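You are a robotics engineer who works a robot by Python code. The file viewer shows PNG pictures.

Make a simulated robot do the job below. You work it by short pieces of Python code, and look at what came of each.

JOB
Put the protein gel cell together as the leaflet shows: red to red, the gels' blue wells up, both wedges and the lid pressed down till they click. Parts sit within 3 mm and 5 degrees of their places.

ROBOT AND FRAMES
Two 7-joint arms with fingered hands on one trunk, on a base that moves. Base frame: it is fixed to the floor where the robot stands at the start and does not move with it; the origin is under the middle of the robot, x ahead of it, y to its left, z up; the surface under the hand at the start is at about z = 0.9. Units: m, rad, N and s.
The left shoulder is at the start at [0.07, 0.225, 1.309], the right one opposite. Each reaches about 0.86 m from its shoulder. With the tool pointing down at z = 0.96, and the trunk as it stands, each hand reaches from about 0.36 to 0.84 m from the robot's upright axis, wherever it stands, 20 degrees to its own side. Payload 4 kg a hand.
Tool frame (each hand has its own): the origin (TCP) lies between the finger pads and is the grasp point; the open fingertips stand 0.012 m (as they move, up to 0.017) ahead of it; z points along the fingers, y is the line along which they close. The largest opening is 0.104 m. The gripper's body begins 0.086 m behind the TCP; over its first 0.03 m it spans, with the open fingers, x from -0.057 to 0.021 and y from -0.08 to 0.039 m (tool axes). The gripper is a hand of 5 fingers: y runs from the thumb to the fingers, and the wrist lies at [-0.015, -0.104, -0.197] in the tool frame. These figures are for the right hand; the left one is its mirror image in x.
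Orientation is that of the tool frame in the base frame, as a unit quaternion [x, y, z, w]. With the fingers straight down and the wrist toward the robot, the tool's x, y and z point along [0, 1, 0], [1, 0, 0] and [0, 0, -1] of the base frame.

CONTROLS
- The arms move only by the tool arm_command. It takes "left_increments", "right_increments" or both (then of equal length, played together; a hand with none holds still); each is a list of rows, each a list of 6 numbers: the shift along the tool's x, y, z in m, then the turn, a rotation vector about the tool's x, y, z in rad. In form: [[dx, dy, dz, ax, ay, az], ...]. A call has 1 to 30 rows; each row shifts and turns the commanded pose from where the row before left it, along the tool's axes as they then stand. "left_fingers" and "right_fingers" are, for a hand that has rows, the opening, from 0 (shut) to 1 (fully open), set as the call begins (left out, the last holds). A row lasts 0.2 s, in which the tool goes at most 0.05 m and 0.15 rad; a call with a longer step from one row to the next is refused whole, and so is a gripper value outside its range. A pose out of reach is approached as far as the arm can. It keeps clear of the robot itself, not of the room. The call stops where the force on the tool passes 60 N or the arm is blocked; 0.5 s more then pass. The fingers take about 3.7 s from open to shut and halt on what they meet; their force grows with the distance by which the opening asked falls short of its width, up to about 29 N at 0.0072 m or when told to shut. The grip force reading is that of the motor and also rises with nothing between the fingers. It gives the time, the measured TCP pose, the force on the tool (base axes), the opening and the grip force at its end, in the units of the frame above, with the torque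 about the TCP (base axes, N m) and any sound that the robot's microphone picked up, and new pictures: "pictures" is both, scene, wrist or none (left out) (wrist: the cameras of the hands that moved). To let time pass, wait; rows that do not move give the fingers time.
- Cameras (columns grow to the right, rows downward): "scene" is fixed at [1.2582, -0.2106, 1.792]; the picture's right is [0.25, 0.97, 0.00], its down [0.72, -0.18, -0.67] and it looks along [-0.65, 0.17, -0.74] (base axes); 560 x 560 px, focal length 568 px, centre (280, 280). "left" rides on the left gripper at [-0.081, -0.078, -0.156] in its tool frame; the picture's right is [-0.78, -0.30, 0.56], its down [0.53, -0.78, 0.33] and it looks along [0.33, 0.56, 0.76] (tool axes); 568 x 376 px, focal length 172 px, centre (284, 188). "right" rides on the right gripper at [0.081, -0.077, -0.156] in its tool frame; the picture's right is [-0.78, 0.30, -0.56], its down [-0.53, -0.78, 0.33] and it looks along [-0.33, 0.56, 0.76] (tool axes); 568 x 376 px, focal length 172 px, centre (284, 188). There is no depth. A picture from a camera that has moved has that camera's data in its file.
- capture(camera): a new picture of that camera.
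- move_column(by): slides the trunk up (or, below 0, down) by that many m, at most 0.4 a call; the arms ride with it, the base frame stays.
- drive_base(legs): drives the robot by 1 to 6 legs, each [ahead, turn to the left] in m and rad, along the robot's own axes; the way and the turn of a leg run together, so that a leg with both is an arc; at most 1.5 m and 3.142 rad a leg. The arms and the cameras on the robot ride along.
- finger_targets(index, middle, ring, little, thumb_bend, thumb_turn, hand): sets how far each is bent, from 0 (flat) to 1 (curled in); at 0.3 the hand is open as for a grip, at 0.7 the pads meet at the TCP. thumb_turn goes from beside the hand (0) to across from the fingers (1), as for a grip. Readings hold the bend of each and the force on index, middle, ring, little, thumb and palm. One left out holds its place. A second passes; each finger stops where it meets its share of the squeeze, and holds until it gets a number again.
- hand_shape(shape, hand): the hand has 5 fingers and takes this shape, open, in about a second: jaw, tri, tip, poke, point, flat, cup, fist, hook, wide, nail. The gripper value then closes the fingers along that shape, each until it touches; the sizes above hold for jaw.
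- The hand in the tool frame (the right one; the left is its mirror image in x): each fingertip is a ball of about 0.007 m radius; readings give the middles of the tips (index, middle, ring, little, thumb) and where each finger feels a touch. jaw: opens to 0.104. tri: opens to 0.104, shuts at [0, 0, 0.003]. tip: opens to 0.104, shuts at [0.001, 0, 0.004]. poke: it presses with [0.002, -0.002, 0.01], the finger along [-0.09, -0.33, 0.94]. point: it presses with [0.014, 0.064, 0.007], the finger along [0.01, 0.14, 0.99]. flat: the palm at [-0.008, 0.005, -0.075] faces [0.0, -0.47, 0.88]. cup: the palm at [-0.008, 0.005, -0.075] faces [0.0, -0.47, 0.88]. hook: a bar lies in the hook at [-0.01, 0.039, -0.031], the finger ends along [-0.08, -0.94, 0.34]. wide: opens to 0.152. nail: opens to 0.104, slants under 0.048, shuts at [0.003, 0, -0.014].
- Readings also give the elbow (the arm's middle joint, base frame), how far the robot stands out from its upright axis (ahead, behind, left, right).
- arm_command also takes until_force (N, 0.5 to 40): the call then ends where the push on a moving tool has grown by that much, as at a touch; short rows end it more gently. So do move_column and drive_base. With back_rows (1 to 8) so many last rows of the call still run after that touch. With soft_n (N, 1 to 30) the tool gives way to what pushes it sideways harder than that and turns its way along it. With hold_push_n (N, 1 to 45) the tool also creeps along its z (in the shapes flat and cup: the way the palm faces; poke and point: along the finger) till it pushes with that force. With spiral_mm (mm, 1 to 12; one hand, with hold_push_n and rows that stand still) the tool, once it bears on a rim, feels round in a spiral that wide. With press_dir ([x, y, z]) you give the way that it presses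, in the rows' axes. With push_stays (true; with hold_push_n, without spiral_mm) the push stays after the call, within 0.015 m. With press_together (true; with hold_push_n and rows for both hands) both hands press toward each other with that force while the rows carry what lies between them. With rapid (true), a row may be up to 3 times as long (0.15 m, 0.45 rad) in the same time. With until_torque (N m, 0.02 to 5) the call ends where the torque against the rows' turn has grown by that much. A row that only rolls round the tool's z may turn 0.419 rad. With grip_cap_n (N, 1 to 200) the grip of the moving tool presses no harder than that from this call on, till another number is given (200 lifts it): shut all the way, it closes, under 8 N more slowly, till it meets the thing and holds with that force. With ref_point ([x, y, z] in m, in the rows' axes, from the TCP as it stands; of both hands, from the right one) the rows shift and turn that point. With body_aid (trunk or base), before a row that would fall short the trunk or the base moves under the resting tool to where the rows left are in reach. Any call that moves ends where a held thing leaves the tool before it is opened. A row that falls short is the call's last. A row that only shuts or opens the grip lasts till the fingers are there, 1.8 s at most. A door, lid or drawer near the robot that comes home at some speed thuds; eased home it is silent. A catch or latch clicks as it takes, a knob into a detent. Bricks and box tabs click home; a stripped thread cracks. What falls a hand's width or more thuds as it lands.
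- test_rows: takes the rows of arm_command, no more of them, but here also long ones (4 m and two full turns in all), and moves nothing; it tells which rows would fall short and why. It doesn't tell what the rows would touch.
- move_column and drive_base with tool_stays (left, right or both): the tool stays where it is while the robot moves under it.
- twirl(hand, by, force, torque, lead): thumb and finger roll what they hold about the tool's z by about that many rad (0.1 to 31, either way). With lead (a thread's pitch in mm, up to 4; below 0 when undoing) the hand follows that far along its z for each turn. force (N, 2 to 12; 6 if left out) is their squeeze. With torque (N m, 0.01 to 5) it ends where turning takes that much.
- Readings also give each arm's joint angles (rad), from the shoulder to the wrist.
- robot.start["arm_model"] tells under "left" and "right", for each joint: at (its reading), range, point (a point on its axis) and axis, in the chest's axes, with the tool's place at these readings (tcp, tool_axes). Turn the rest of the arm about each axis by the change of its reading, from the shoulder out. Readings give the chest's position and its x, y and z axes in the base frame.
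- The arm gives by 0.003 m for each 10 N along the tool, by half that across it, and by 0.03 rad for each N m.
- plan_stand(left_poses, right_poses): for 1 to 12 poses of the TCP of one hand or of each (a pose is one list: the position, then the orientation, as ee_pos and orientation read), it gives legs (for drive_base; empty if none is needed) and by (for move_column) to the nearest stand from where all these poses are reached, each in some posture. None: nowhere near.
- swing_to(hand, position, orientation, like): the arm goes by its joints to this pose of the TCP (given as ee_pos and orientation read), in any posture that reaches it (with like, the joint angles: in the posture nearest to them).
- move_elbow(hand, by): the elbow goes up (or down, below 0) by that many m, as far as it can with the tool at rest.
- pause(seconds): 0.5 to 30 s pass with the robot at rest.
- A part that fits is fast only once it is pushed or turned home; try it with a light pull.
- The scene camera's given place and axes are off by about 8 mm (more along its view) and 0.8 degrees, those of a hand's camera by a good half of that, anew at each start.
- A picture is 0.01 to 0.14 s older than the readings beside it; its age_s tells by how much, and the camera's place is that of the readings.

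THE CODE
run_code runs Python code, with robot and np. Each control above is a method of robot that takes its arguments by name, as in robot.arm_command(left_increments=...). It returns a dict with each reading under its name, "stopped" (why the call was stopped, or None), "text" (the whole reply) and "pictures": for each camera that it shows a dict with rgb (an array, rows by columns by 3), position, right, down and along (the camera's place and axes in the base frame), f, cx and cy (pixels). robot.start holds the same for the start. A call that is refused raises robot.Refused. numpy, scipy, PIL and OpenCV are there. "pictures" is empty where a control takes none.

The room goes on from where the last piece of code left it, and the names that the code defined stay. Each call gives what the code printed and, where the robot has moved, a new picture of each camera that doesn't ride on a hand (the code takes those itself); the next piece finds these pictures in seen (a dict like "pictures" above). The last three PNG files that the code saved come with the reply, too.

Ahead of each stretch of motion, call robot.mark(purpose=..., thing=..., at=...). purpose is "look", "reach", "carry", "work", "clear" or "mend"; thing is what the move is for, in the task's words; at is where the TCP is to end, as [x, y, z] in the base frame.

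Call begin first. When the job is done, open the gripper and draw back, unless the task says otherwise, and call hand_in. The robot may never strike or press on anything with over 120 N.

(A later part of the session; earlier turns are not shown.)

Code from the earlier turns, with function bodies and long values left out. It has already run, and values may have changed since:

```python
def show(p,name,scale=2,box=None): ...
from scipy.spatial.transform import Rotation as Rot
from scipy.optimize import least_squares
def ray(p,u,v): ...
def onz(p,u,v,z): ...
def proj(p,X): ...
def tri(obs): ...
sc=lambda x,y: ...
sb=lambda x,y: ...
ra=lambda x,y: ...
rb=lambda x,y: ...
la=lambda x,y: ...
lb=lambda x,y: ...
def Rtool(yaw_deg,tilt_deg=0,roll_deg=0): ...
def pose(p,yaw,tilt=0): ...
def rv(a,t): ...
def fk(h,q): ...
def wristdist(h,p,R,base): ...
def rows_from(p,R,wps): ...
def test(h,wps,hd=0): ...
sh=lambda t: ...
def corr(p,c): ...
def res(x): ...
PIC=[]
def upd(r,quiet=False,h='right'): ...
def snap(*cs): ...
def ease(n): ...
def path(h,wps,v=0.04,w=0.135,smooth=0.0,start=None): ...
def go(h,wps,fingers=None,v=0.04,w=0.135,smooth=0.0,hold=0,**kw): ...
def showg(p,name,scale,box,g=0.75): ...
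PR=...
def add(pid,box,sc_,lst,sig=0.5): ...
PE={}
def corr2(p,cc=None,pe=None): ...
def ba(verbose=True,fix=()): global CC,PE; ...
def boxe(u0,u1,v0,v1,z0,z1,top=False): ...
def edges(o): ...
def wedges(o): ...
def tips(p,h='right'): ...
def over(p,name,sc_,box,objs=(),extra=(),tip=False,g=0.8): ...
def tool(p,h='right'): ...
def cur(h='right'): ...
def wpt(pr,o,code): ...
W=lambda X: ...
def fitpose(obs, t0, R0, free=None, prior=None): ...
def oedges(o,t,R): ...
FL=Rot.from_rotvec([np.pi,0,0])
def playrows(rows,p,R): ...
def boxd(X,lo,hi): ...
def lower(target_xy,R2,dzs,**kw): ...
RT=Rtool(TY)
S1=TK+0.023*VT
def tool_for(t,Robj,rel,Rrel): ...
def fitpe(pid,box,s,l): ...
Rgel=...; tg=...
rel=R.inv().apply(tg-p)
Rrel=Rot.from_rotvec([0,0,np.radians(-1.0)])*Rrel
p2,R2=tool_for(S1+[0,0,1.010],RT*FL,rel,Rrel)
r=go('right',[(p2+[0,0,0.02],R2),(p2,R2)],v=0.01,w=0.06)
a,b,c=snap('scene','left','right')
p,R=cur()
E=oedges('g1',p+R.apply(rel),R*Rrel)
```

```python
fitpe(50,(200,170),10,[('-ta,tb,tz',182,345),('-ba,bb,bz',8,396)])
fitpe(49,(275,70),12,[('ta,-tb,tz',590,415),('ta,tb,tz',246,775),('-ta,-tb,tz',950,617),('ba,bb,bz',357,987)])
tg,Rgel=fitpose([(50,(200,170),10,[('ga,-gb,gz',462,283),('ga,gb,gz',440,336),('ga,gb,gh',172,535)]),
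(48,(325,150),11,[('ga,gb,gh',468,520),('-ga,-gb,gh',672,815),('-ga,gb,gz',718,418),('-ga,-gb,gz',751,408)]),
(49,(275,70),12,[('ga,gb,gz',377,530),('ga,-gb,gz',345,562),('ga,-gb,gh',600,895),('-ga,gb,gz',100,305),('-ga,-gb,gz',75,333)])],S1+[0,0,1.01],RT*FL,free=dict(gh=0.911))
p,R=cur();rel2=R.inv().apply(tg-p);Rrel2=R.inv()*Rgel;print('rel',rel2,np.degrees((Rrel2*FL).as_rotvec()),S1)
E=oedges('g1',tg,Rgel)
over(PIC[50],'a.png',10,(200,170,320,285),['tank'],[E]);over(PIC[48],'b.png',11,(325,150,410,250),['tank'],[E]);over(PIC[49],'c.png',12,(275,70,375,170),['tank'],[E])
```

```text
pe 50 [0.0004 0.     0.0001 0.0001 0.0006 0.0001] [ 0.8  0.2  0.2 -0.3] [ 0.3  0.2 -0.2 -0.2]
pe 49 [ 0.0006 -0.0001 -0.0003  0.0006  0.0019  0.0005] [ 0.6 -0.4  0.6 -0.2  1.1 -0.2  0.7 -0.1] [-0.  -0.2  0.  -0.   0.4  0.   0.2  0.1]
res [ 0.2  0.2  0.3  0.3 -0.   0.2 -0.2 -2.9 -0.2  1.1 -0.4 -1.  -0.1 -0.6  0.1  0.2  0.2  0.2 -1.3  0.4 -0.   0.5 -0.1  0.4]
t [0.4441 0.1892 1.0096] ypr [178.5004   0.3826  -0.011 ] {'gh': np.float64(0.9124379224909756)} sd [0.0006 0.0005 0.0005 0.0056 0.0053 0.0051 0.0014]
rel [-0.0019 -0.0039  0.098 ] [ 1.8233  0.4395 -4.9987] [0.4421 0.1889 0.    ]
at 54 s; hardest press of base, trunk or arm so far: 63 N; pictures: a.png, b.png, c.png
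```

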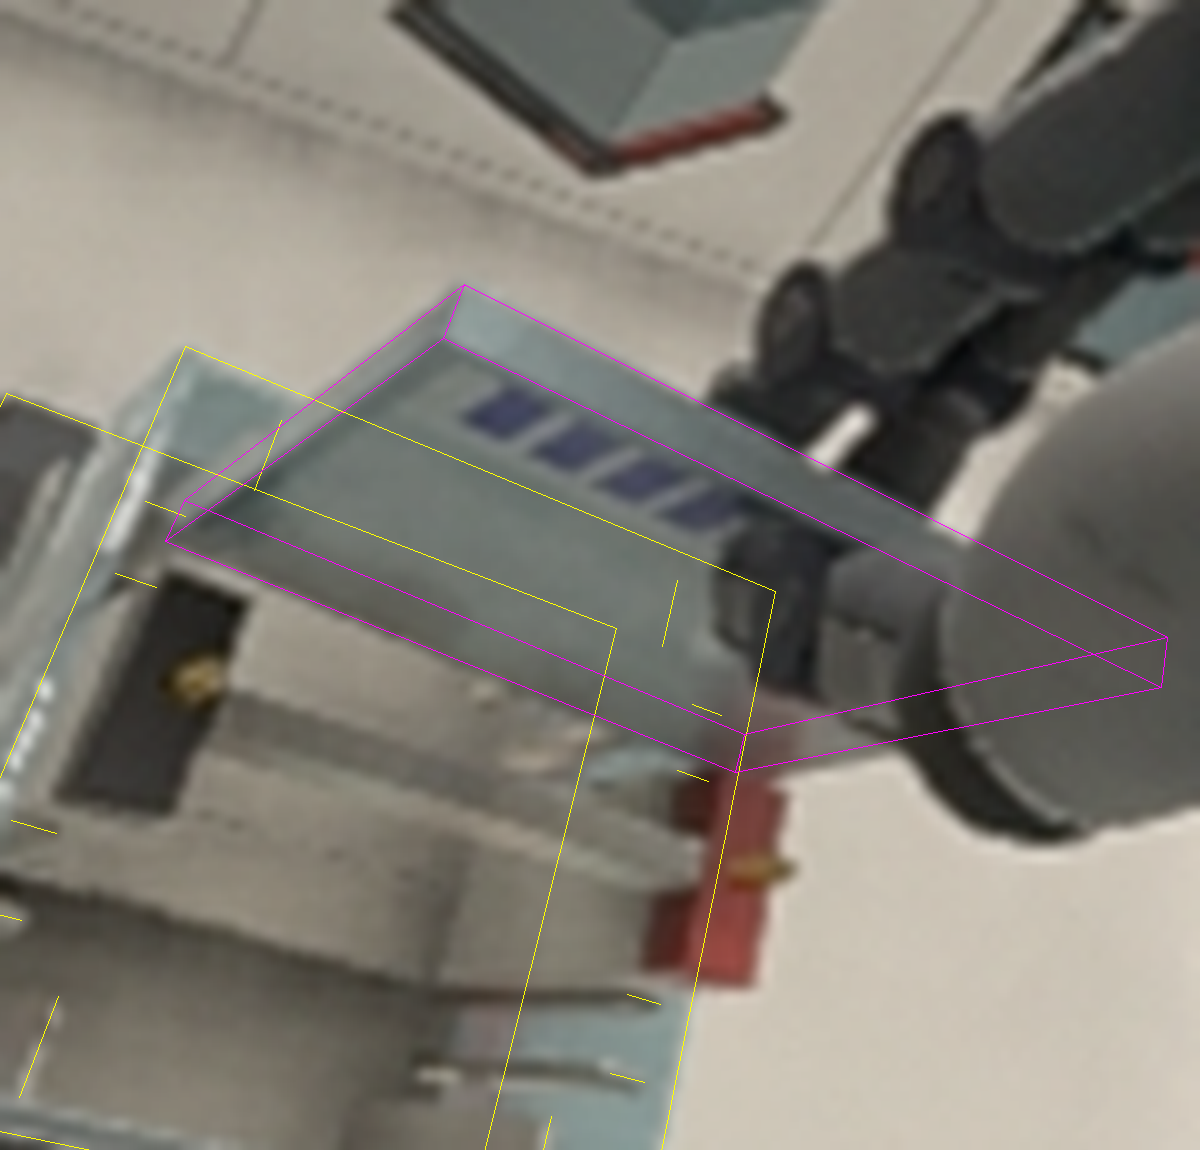

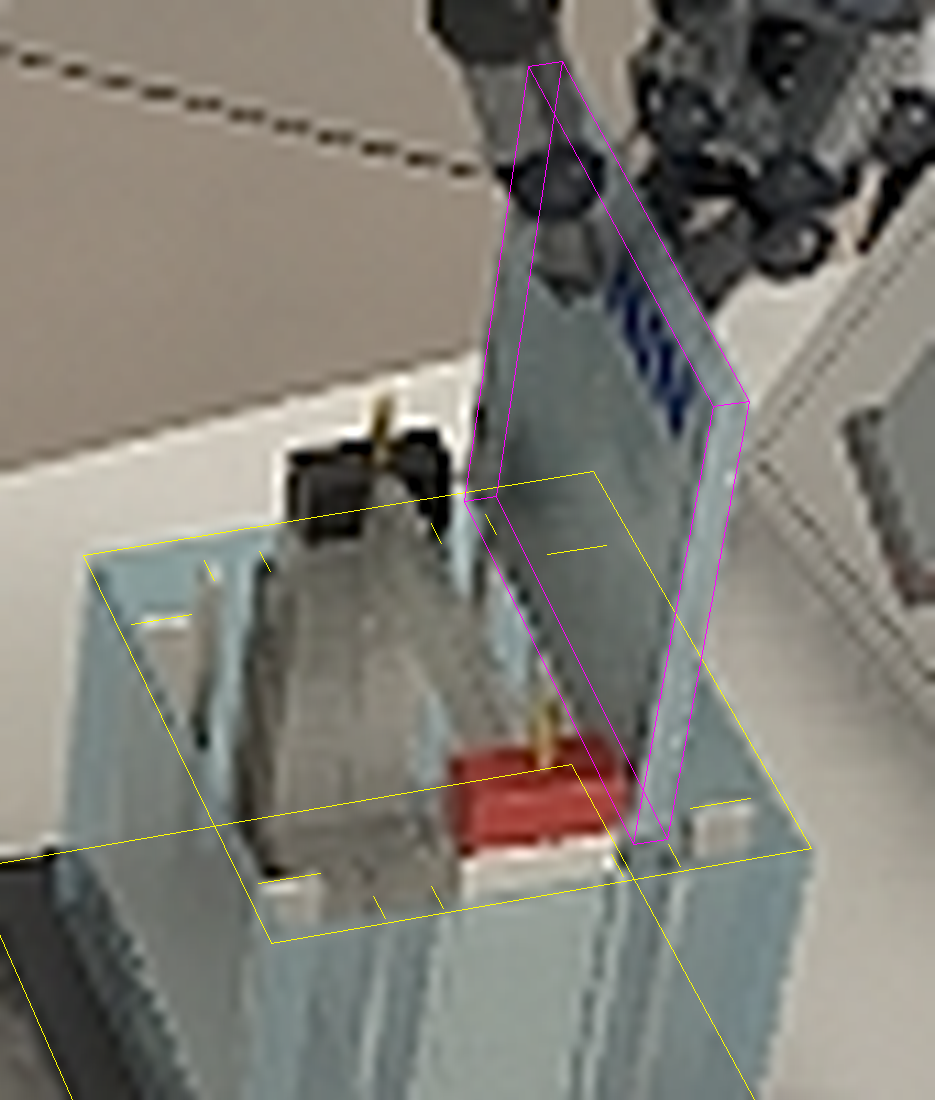

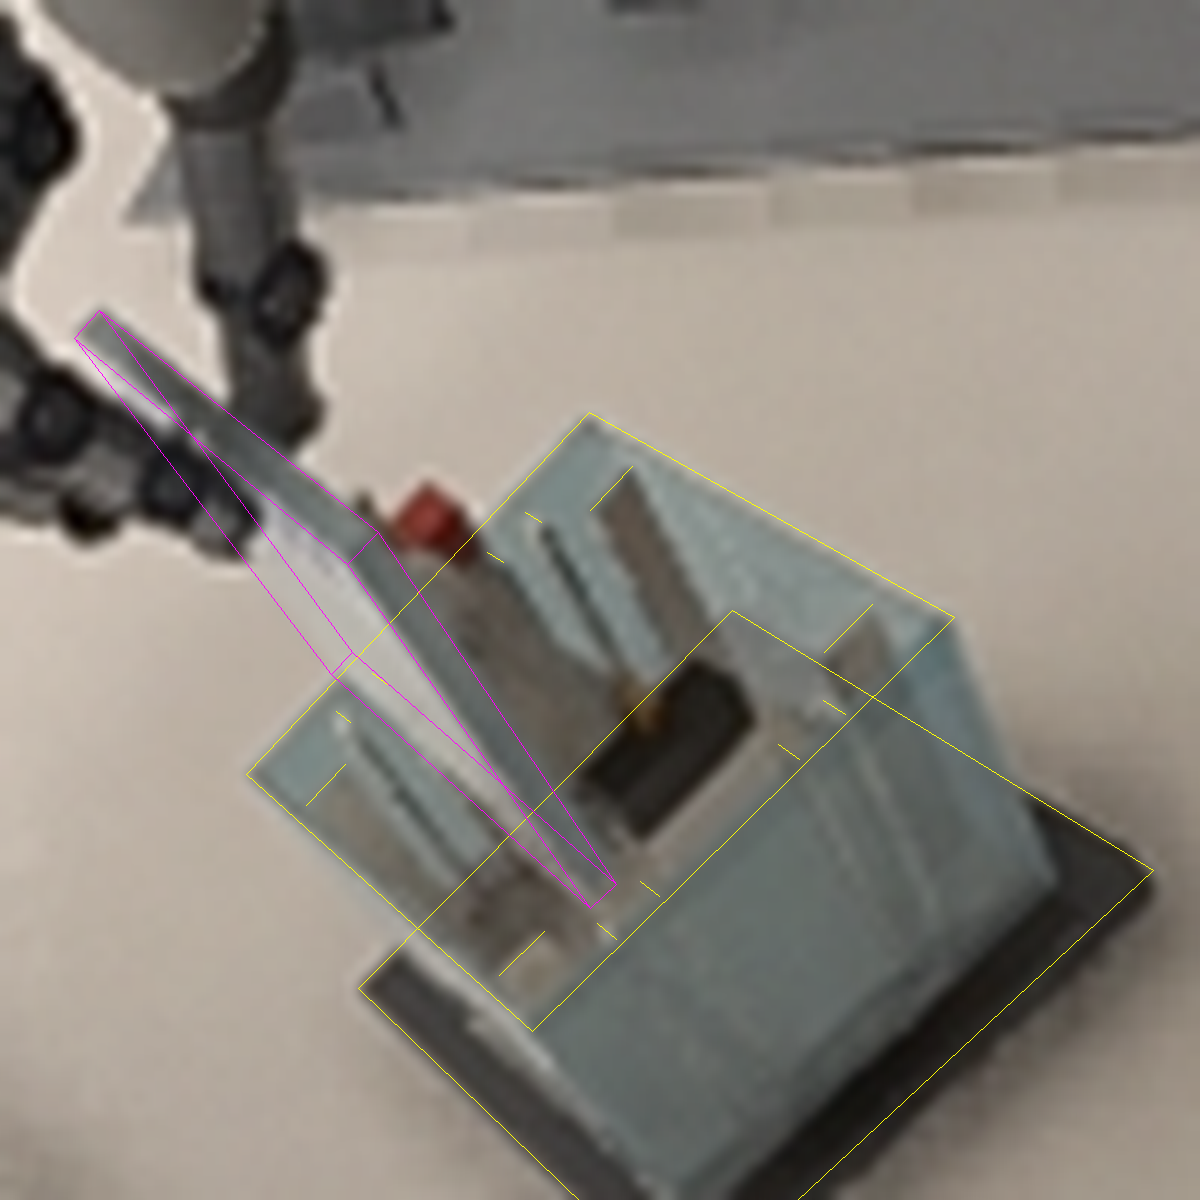

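```python
def fitheld(obs,rel0,Rrel0,free=None,dsig=0.01):
    free=free or {};sets=sorted({PIC[o[0]]['S']['time_s'] for o in obs},reverse=True)
    O=[(corr2(PIC[pid]),tool(PIC[pid]),sets.index(PIC[pid]['S']['time_s']),ex,np.array([box[0]+x/s,box[1]+y/s])) for pid,box,s,l in obs for ex,x,y in l]
    n=6+len(free)
    def res(x):
        pr=dict(PR);pr.update(zip(free,x[6:n]));R=Rot.from_rotvec(x[3:6])*Rrel0;d=np.r_[0,x[n:]];r=[]
        for q,(p,Rt),k,ex,uv in O:
            f=lambda e:proj(q,p+Rt.apply(Rot.from_rotvec([0,0,d[k]]).apply(x[:3]+R.apply(np.array(eval(e,{},pr))-[0,0,PR['yz']]))))[0]
            if ';' in ex:
                a,b=[f(e) for e in ex.split(';')];t=(b-a)/np.linalg.norm(b-a);r.append([t[0]*(uv-a)[1]-t[1]*(uv-a)[0],0])
            else: r.append(f(ex)-uv)
        return np.concatenate(r+[x[n:]/dsig*0.4])
    s=least_squares(res,np.r_[rel0,0,0,0,list(free.values()),np.zeros(len(sets)-1)],loss='soft_l1',f_scale=0.6,x_scale=0.001)
    R=Rot.from_rotvec(s.x[3:6])*Rrel0;p,Rt=cur()
    print('res',np.round(s.fun,1));print('rel',s.x[:3],np.degrees((R*FL).as_rotvec()),dict(zip(free,s.x[6:n])),np.degrees(s.x[n:]),'sd',0.4*np.sqrt(np.diag(np.linalg.inv(s.jac.T@s.jac))))
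    print('world',p+Rt.apply(s.x[:3]),(Rt*R).as_euler('ZYX',degrees=True))
    return s.x[:3],R
rel,Rrel=fitheld([(47,(200,170),10,[('ga,-gb,gz',460,288),('ga,gb,gz',436,340),('ga,gb,gh',168,543),('-ga,gb,gh',728,770)]),
(45,(325,140),11,[('ga,gb,gh',418,470),('-ga,gb,yz',643,826),('-ga,-gb,yz',680,815),('-ga,gb,gz',757,390),('-ga,-gb,gz',792,378)]),
(46,(270,65),12,[('ga,gb,gz',398,449),('ga,-gb,gz',368,484),('ga,-gb,yz',660,870),('ga,gb,yz',688,845),('-ga,gb,gz',80,305)]),
(50,(200,170),10,[('ga,-gb,gz',462,283),('ga,gb,gz',440,336),('ga,gb,gh',172,535),('-ga,gb,gh;-ga,gb,gz',880,755),('ga,-gb,gz;-ga,-gb,gz',940,530)]),
(48,(325,150),11,[('-ga,gb,gz',718,418),('-ga,-gb,gz',751,408)]),
(49,(275,70),12,[('ga,gb,gz',377,530),('ga,-gb,gz',345,562),('ga,-gb,yz',600,898),('-ga,gb,gz',100,305),('-ga,-gb,gz',75,333)])],rel,Rrel,free=dict(gh=0.911,gz=PR['gz']))
print(S1,np.degrees(PR['tank_a']))
```

```text
res [ 0.4  0.1  0.8  0.4 -0.2 -0.2  2.  -0.1  0.2  0.3 -0.1  0.3 -0.5  0.7 -0.4  0.2 -0.4  0.7  0.2  0.3  0.2  0.6 -0.  -0.5 -0.3 -0.9 -0.3  0.  -0.1
 -0.2  0.  -0.1 -1.  -0.   1.2  0.   0.6  0.  -0.7 -1.5 -0.4 -1.   0.2 -0.3  0.3 -0.3 -0.4  0.1  0.1  0.4  0.1  0.4 -0.5]
rel [ 0.     -0.0051  0.0949] [ 2.2732  1.0821 -5.142 ] {'gh': np.float64(0.9123092189016068), 'gz': np.float64(1.00726008690542)} [-0.7777] sd [0.0004 0.0003 0.0007 0.0039 0.0038 0.0049 0.0012 0.0008 0.0057]
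world [0.442  0.1882 1.0127] [178.6502  -0.277    0.4111]
[0.4421 0.1889 0.    ] 0.7200925879881498
at 54 s; hardest press of base, trunk or arm so far: 63 N; pictures: none, as the robot has not moved
```

```python
p,R=cur();R2=Rot.from_rotvec([0,0,np.radians(1.9)])*R
r=lower(p[:2]+[-0.0006,0.0002],R2,[0.001,0.001]+[0.002]*9,until_force=2.5)
a,b,c=snap('scene','left','right');p,R=cur();print(p)
E=oedges('g1',p+R.apply(rel),R*Rrel)
over(c,'a.png',10,(200,165,320,280),[],[E]);over(a,'b.png',11,(325,150,410,250));over(b,'c.png',12,(275,70,375,170),['tank'],[E])
```

```text
t 56.7 stop None p [0.4407 0.194  1.086 ] yaw 85.08 z [ 0.0153  0.0294 -0.9995] F [-0.6, 0.2, -0.1] M [0.02, 0.03, -0.02] w 0.0012 gf 9.6 ff [6.3, 3.6, 0.0, 0.2, 9.9, 0.0]
  extra {'right_touch': [[0.0089, 0.0003, 0.0034], [-0.009, 0.0024, 0.0047], None, None, [0.001, -0.0067, 0.0031]], "right joints allow a turn about the tool's z of": [2.094, -3.665], 'hardest press of base, trunk or arm so far': '63 N', 'stops so far': 1}
pic 51 scene
pic 52 left
pic 53 right
[0.4413 0.1915 1.0863]
at 57 s; hardest press of base, trunk or arm so far: 63 N; pictures: scene, a.png, b.png, c.png
```

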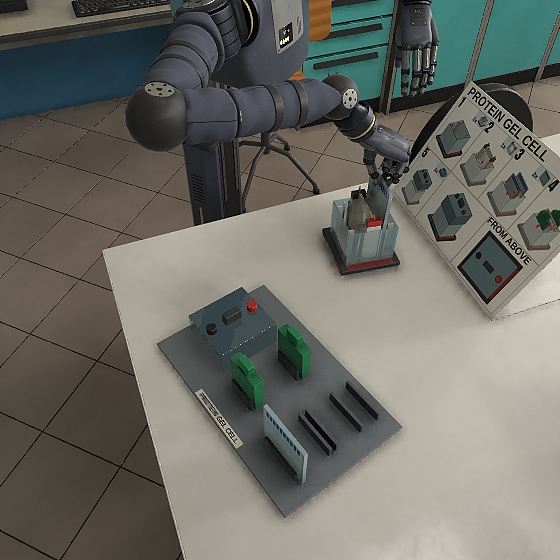

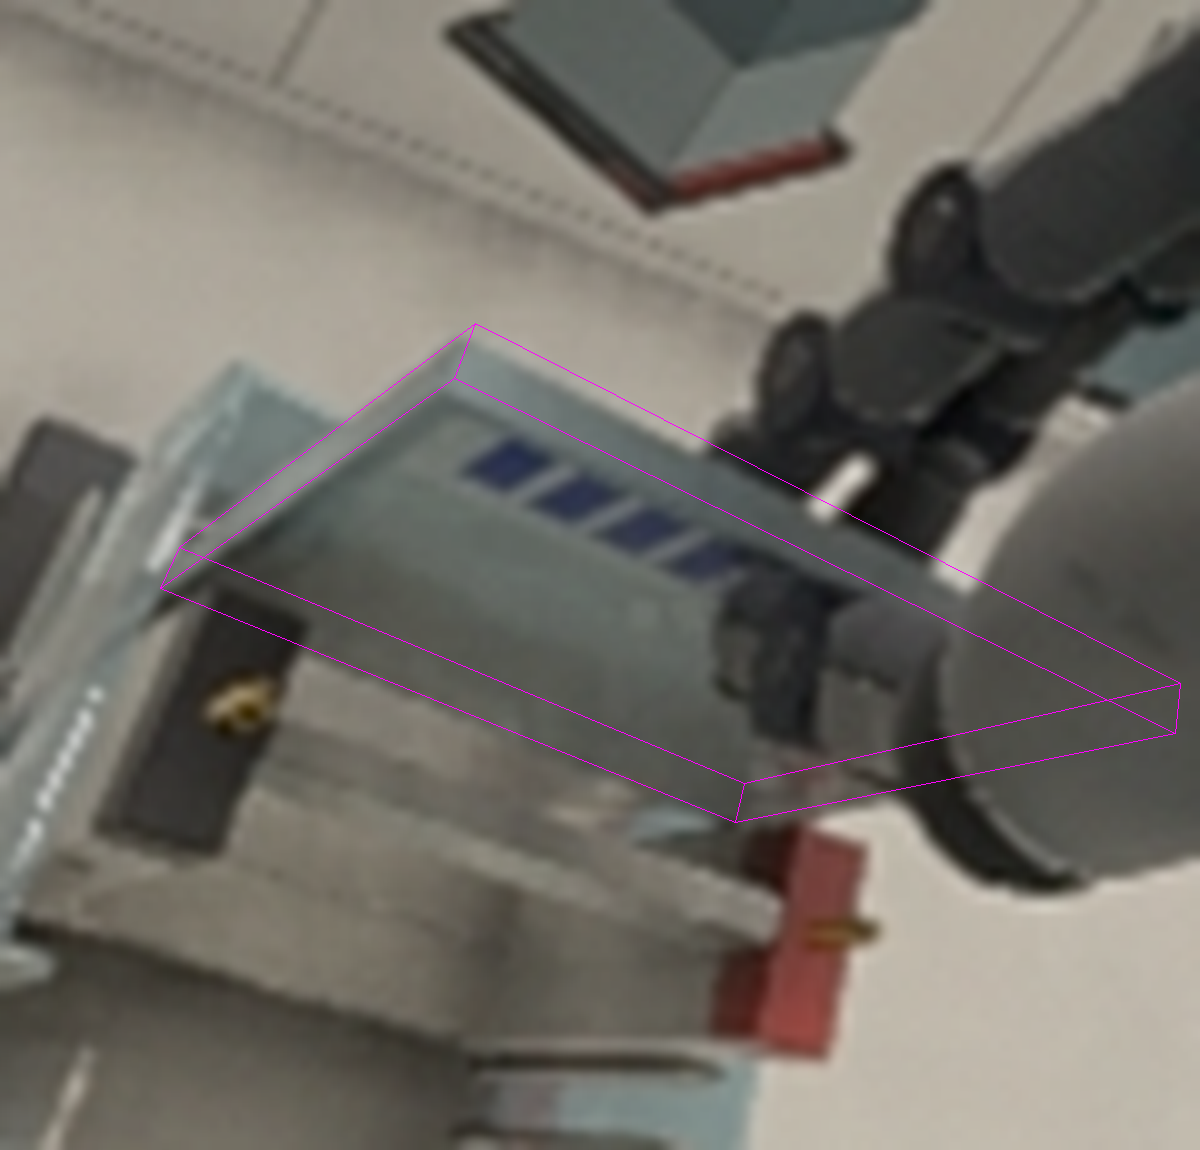

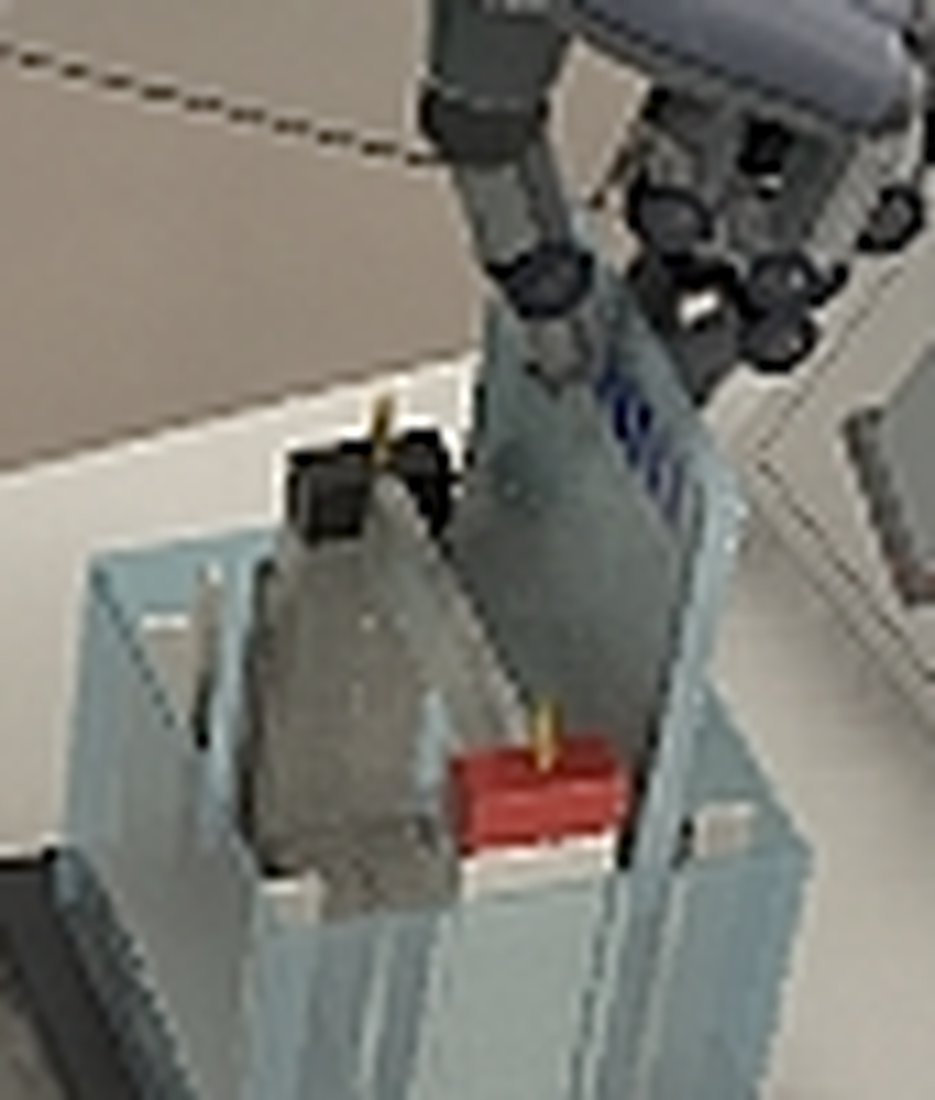

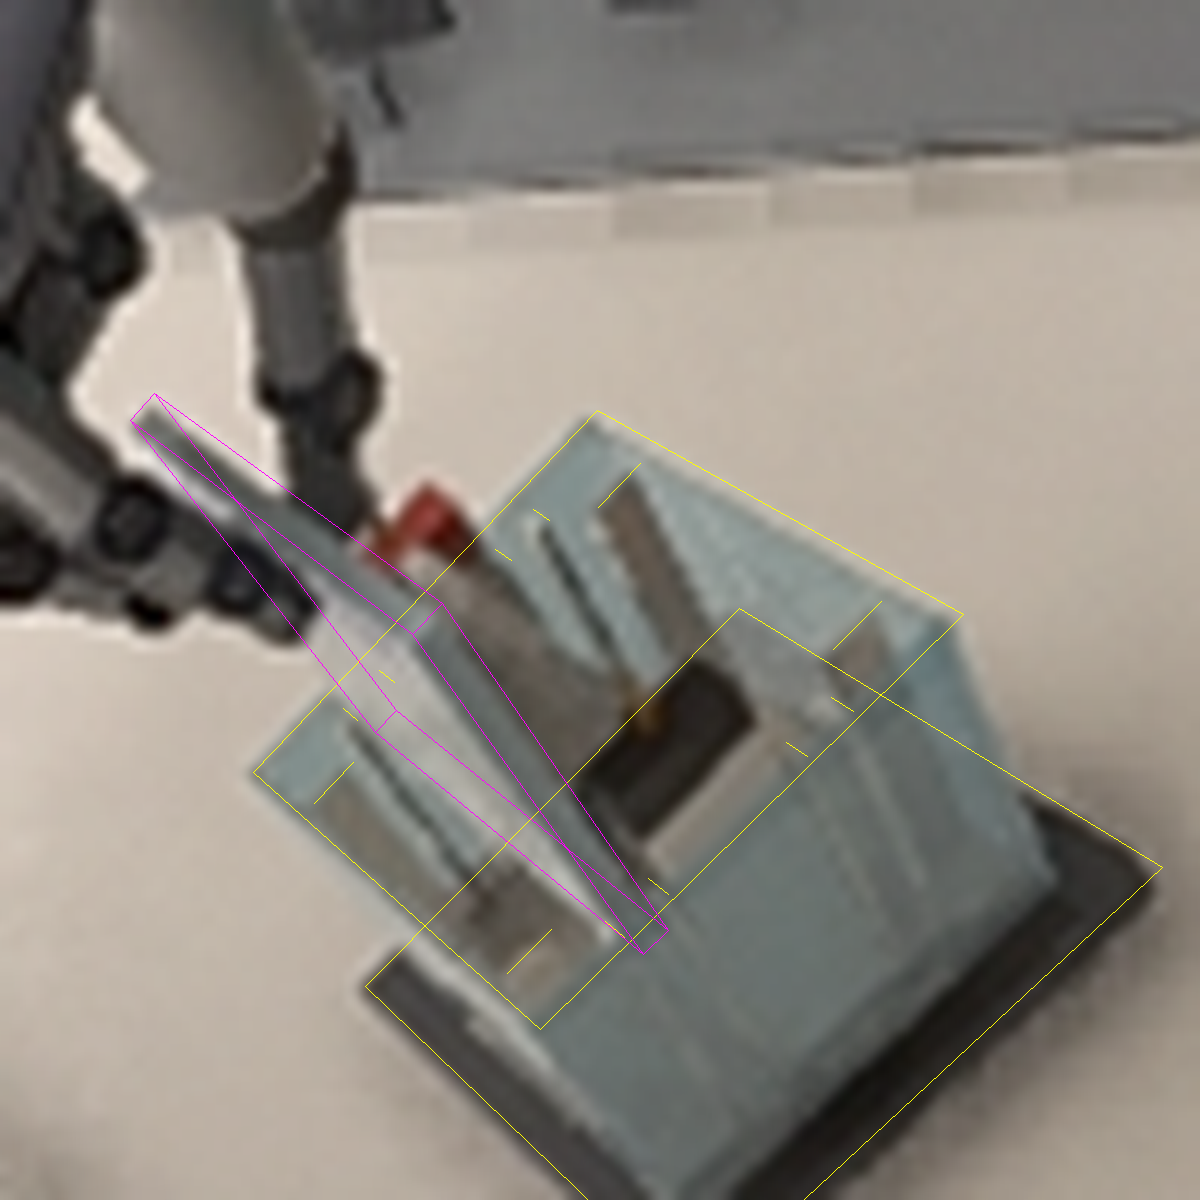

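```python
p,R=cur()
r=lower(p[:2],R,[0.005]*11+[0.002]*8,until_force=2.5)
a,b,c=snap('scene','left','right');p,R=cur();print(p,r['right_fingertips'])
over(c,'a.png',8,(190,140,340,290));over(a,'b.png',11,(325,165,410,265));over(b,'c.png',12,(275,70,375,170))
```

```text
t 60.9 stop stopped in row 18 (right hand): the force on the tool changed by as much as was asked; the commanded pose now lies on the row's line, as far along as the tool got p [0.4416 0.1934 1.0216] yaw 84.97 z [ 0.0154  0.0313 -0.9994] F [0.3, 0.0, -0.3] M [-0.02, -0.01, 0.01] w 0.0014 gf 9.5 ff [7.2, 3.7, 0.0, 0.1, 11.5, 0.0]
  extra {'right_touch': [[0.0084, 0.0009, 0.0039], [-0.009, 0.0018, 0.0043], None, None, [0.0011, -0.0069, 0.0034]], "right joints allow a turn about the tool's z of": [2.094, -3.665], 'hardest press of base, trunk or arm so far': '63 N', 'stops so far': 1, 'stopped in row 18 (right hand)': "the force on the tool changed by as much as was asked; the commanded pose now lies on the row's line, as far along as the tool got"}
pic 54 scene
pic 55 left
pic 56 right
[0.4417 0.1929 1.0223] [[0.0104, 0.0036, 0.0034], [-0.0089, 0.0069, 0.0039], [-0.025, -0.0053, -0.0651], [-0.0374, -0.0054, -0.0706], [0.0001, -0.0108, 0.0028]]
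at 61 s; hardest press of base, trunk or arm so far: 63 N; pictures: scene, a.png, b.png, c.png
```

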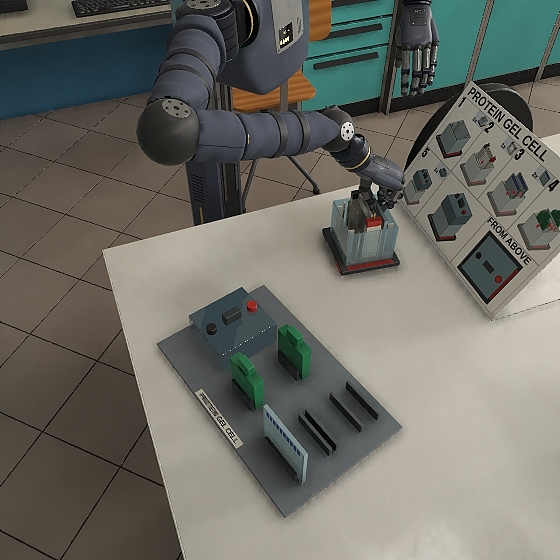

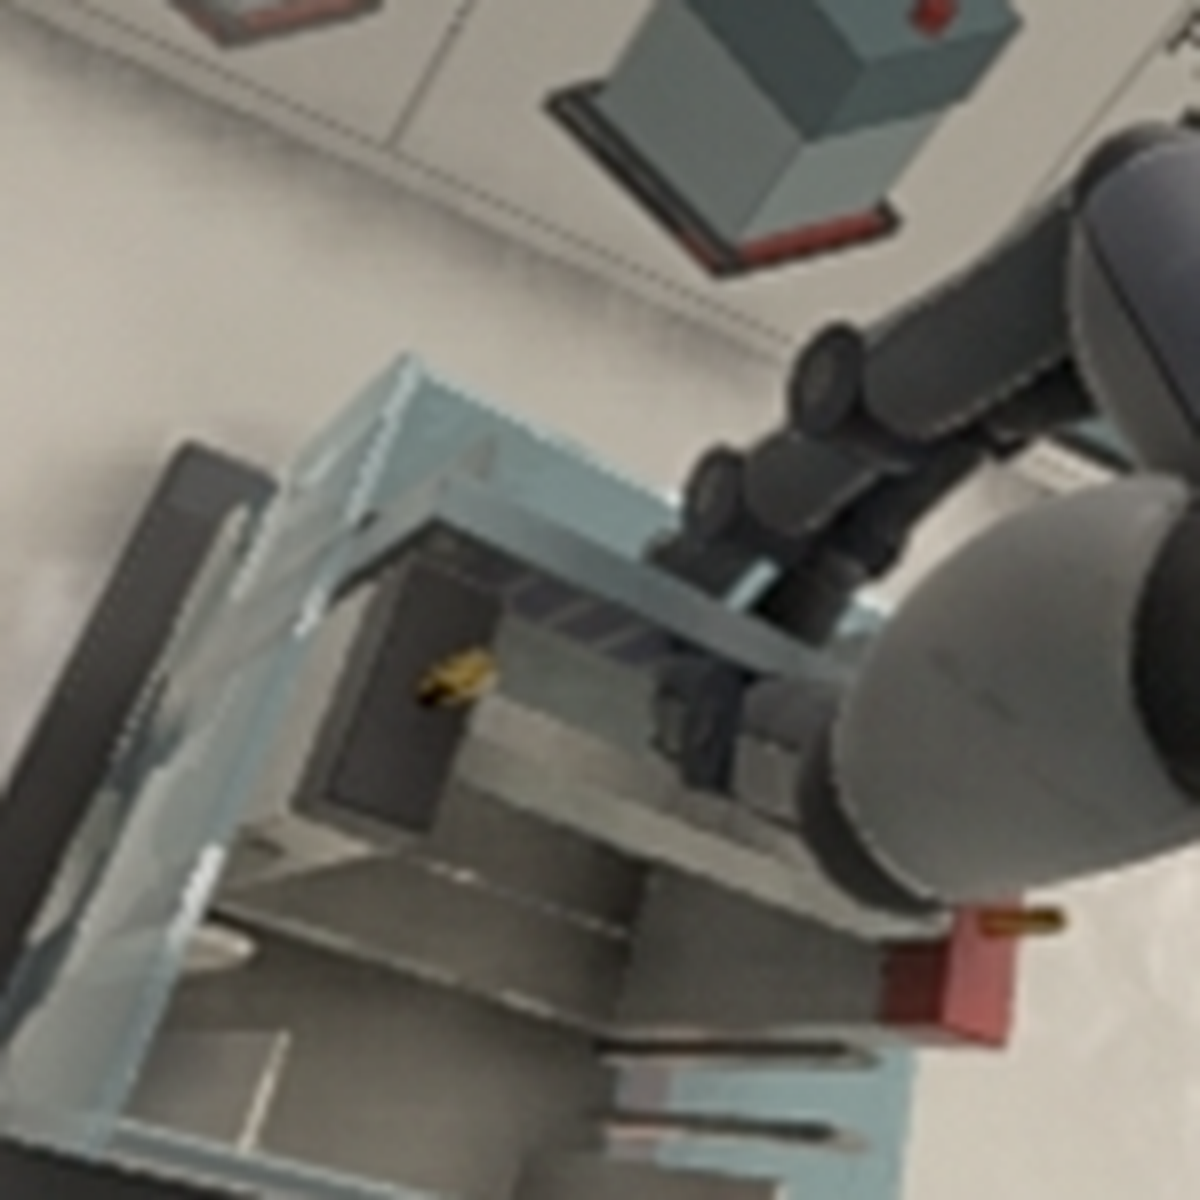

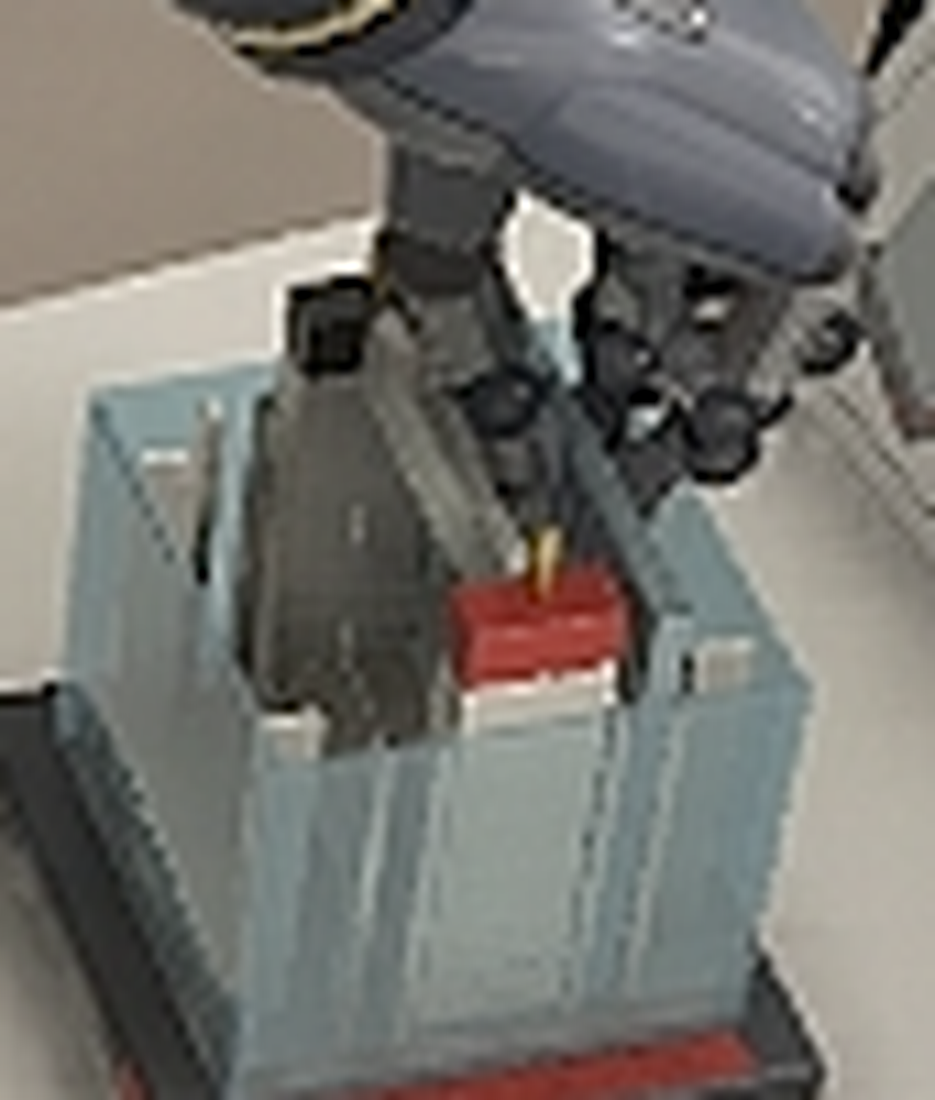

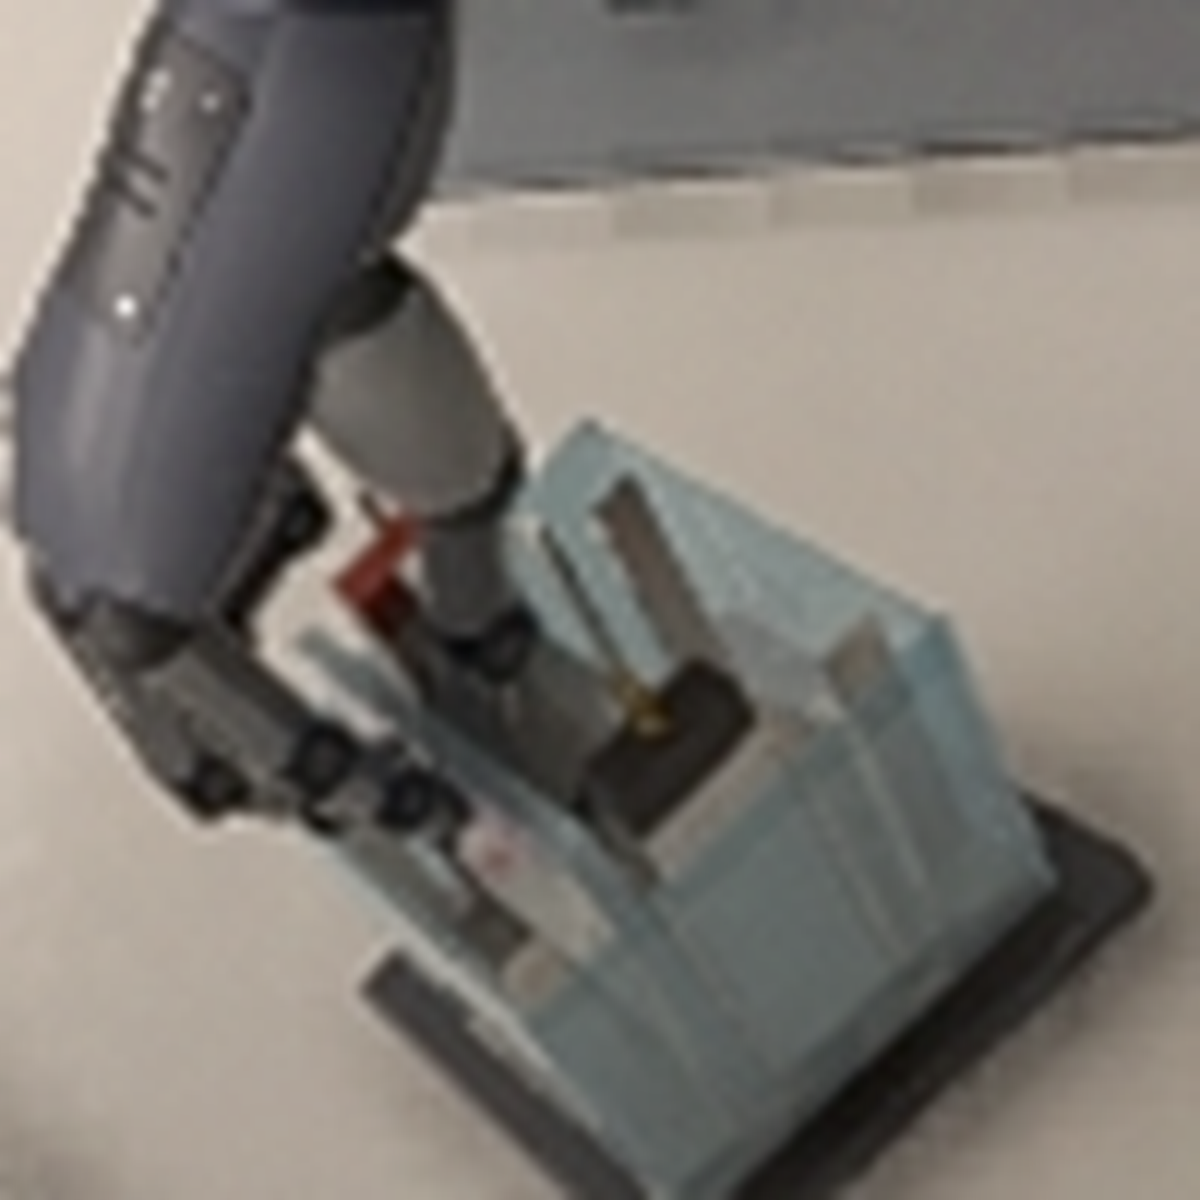

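```python
p,R=cur()
robot.mark(purpose='clear',thing='first gel',at=[float(p[0]),float(p[1]),1.072])
rows=[[0.]*6]*4+path('right',[(p+[0,0,0.05],R)],v=0.02)
r=upd(robot.arm_command(right_increments=rows,right_fingers=0.135))
a,b,c=snap('scene','left','right');print(cur()[0],r['right_fingertips'])
E=oedges('g1',S1+[0,0,0.9236],RT*FL)
over(c,'a.png',8,(185,160,325,300),[],[E]);over(a,'b.png',11,(325,165,410,265),[],[E]);over(b,'c.png',12,(275,70,375,170),[],[E])
```

```text
t 63.8 stop None p [0.4393 0.1919 1.0715] yaw 85.31 z [ 0.0172  0.0293 -0.9994] F [-0.3, 0.1, -0.8] M [0.01, 0.02, 0.0] w 0.0135 gf 0.0 ff [0.1, 0.1, 0.0, 0.1, 0.0, 0.0]
  extra {"right joints allow a turn about the tool's z of": [2.094, -3.665], 'hardest press of base, trunk or arm so far': '63 N', 'stops so far': 1}
pic 57 scene
pic 58 left
pic 59 right
[0.4403 0.1893 1.0723] [[0.0086, 0.0138, 0.0036], [-0.0074, 0.0137, 0.004], [-0.0246, -0.0068, -0.0564], [-0.0364, -0.0094, -0.0624], [0.0004, -0.0145, 0.003]]
at 64 s; hardest press of base, trunk or arm so far: 63 N; pictures: scene, a.png, b.png, c.png
```

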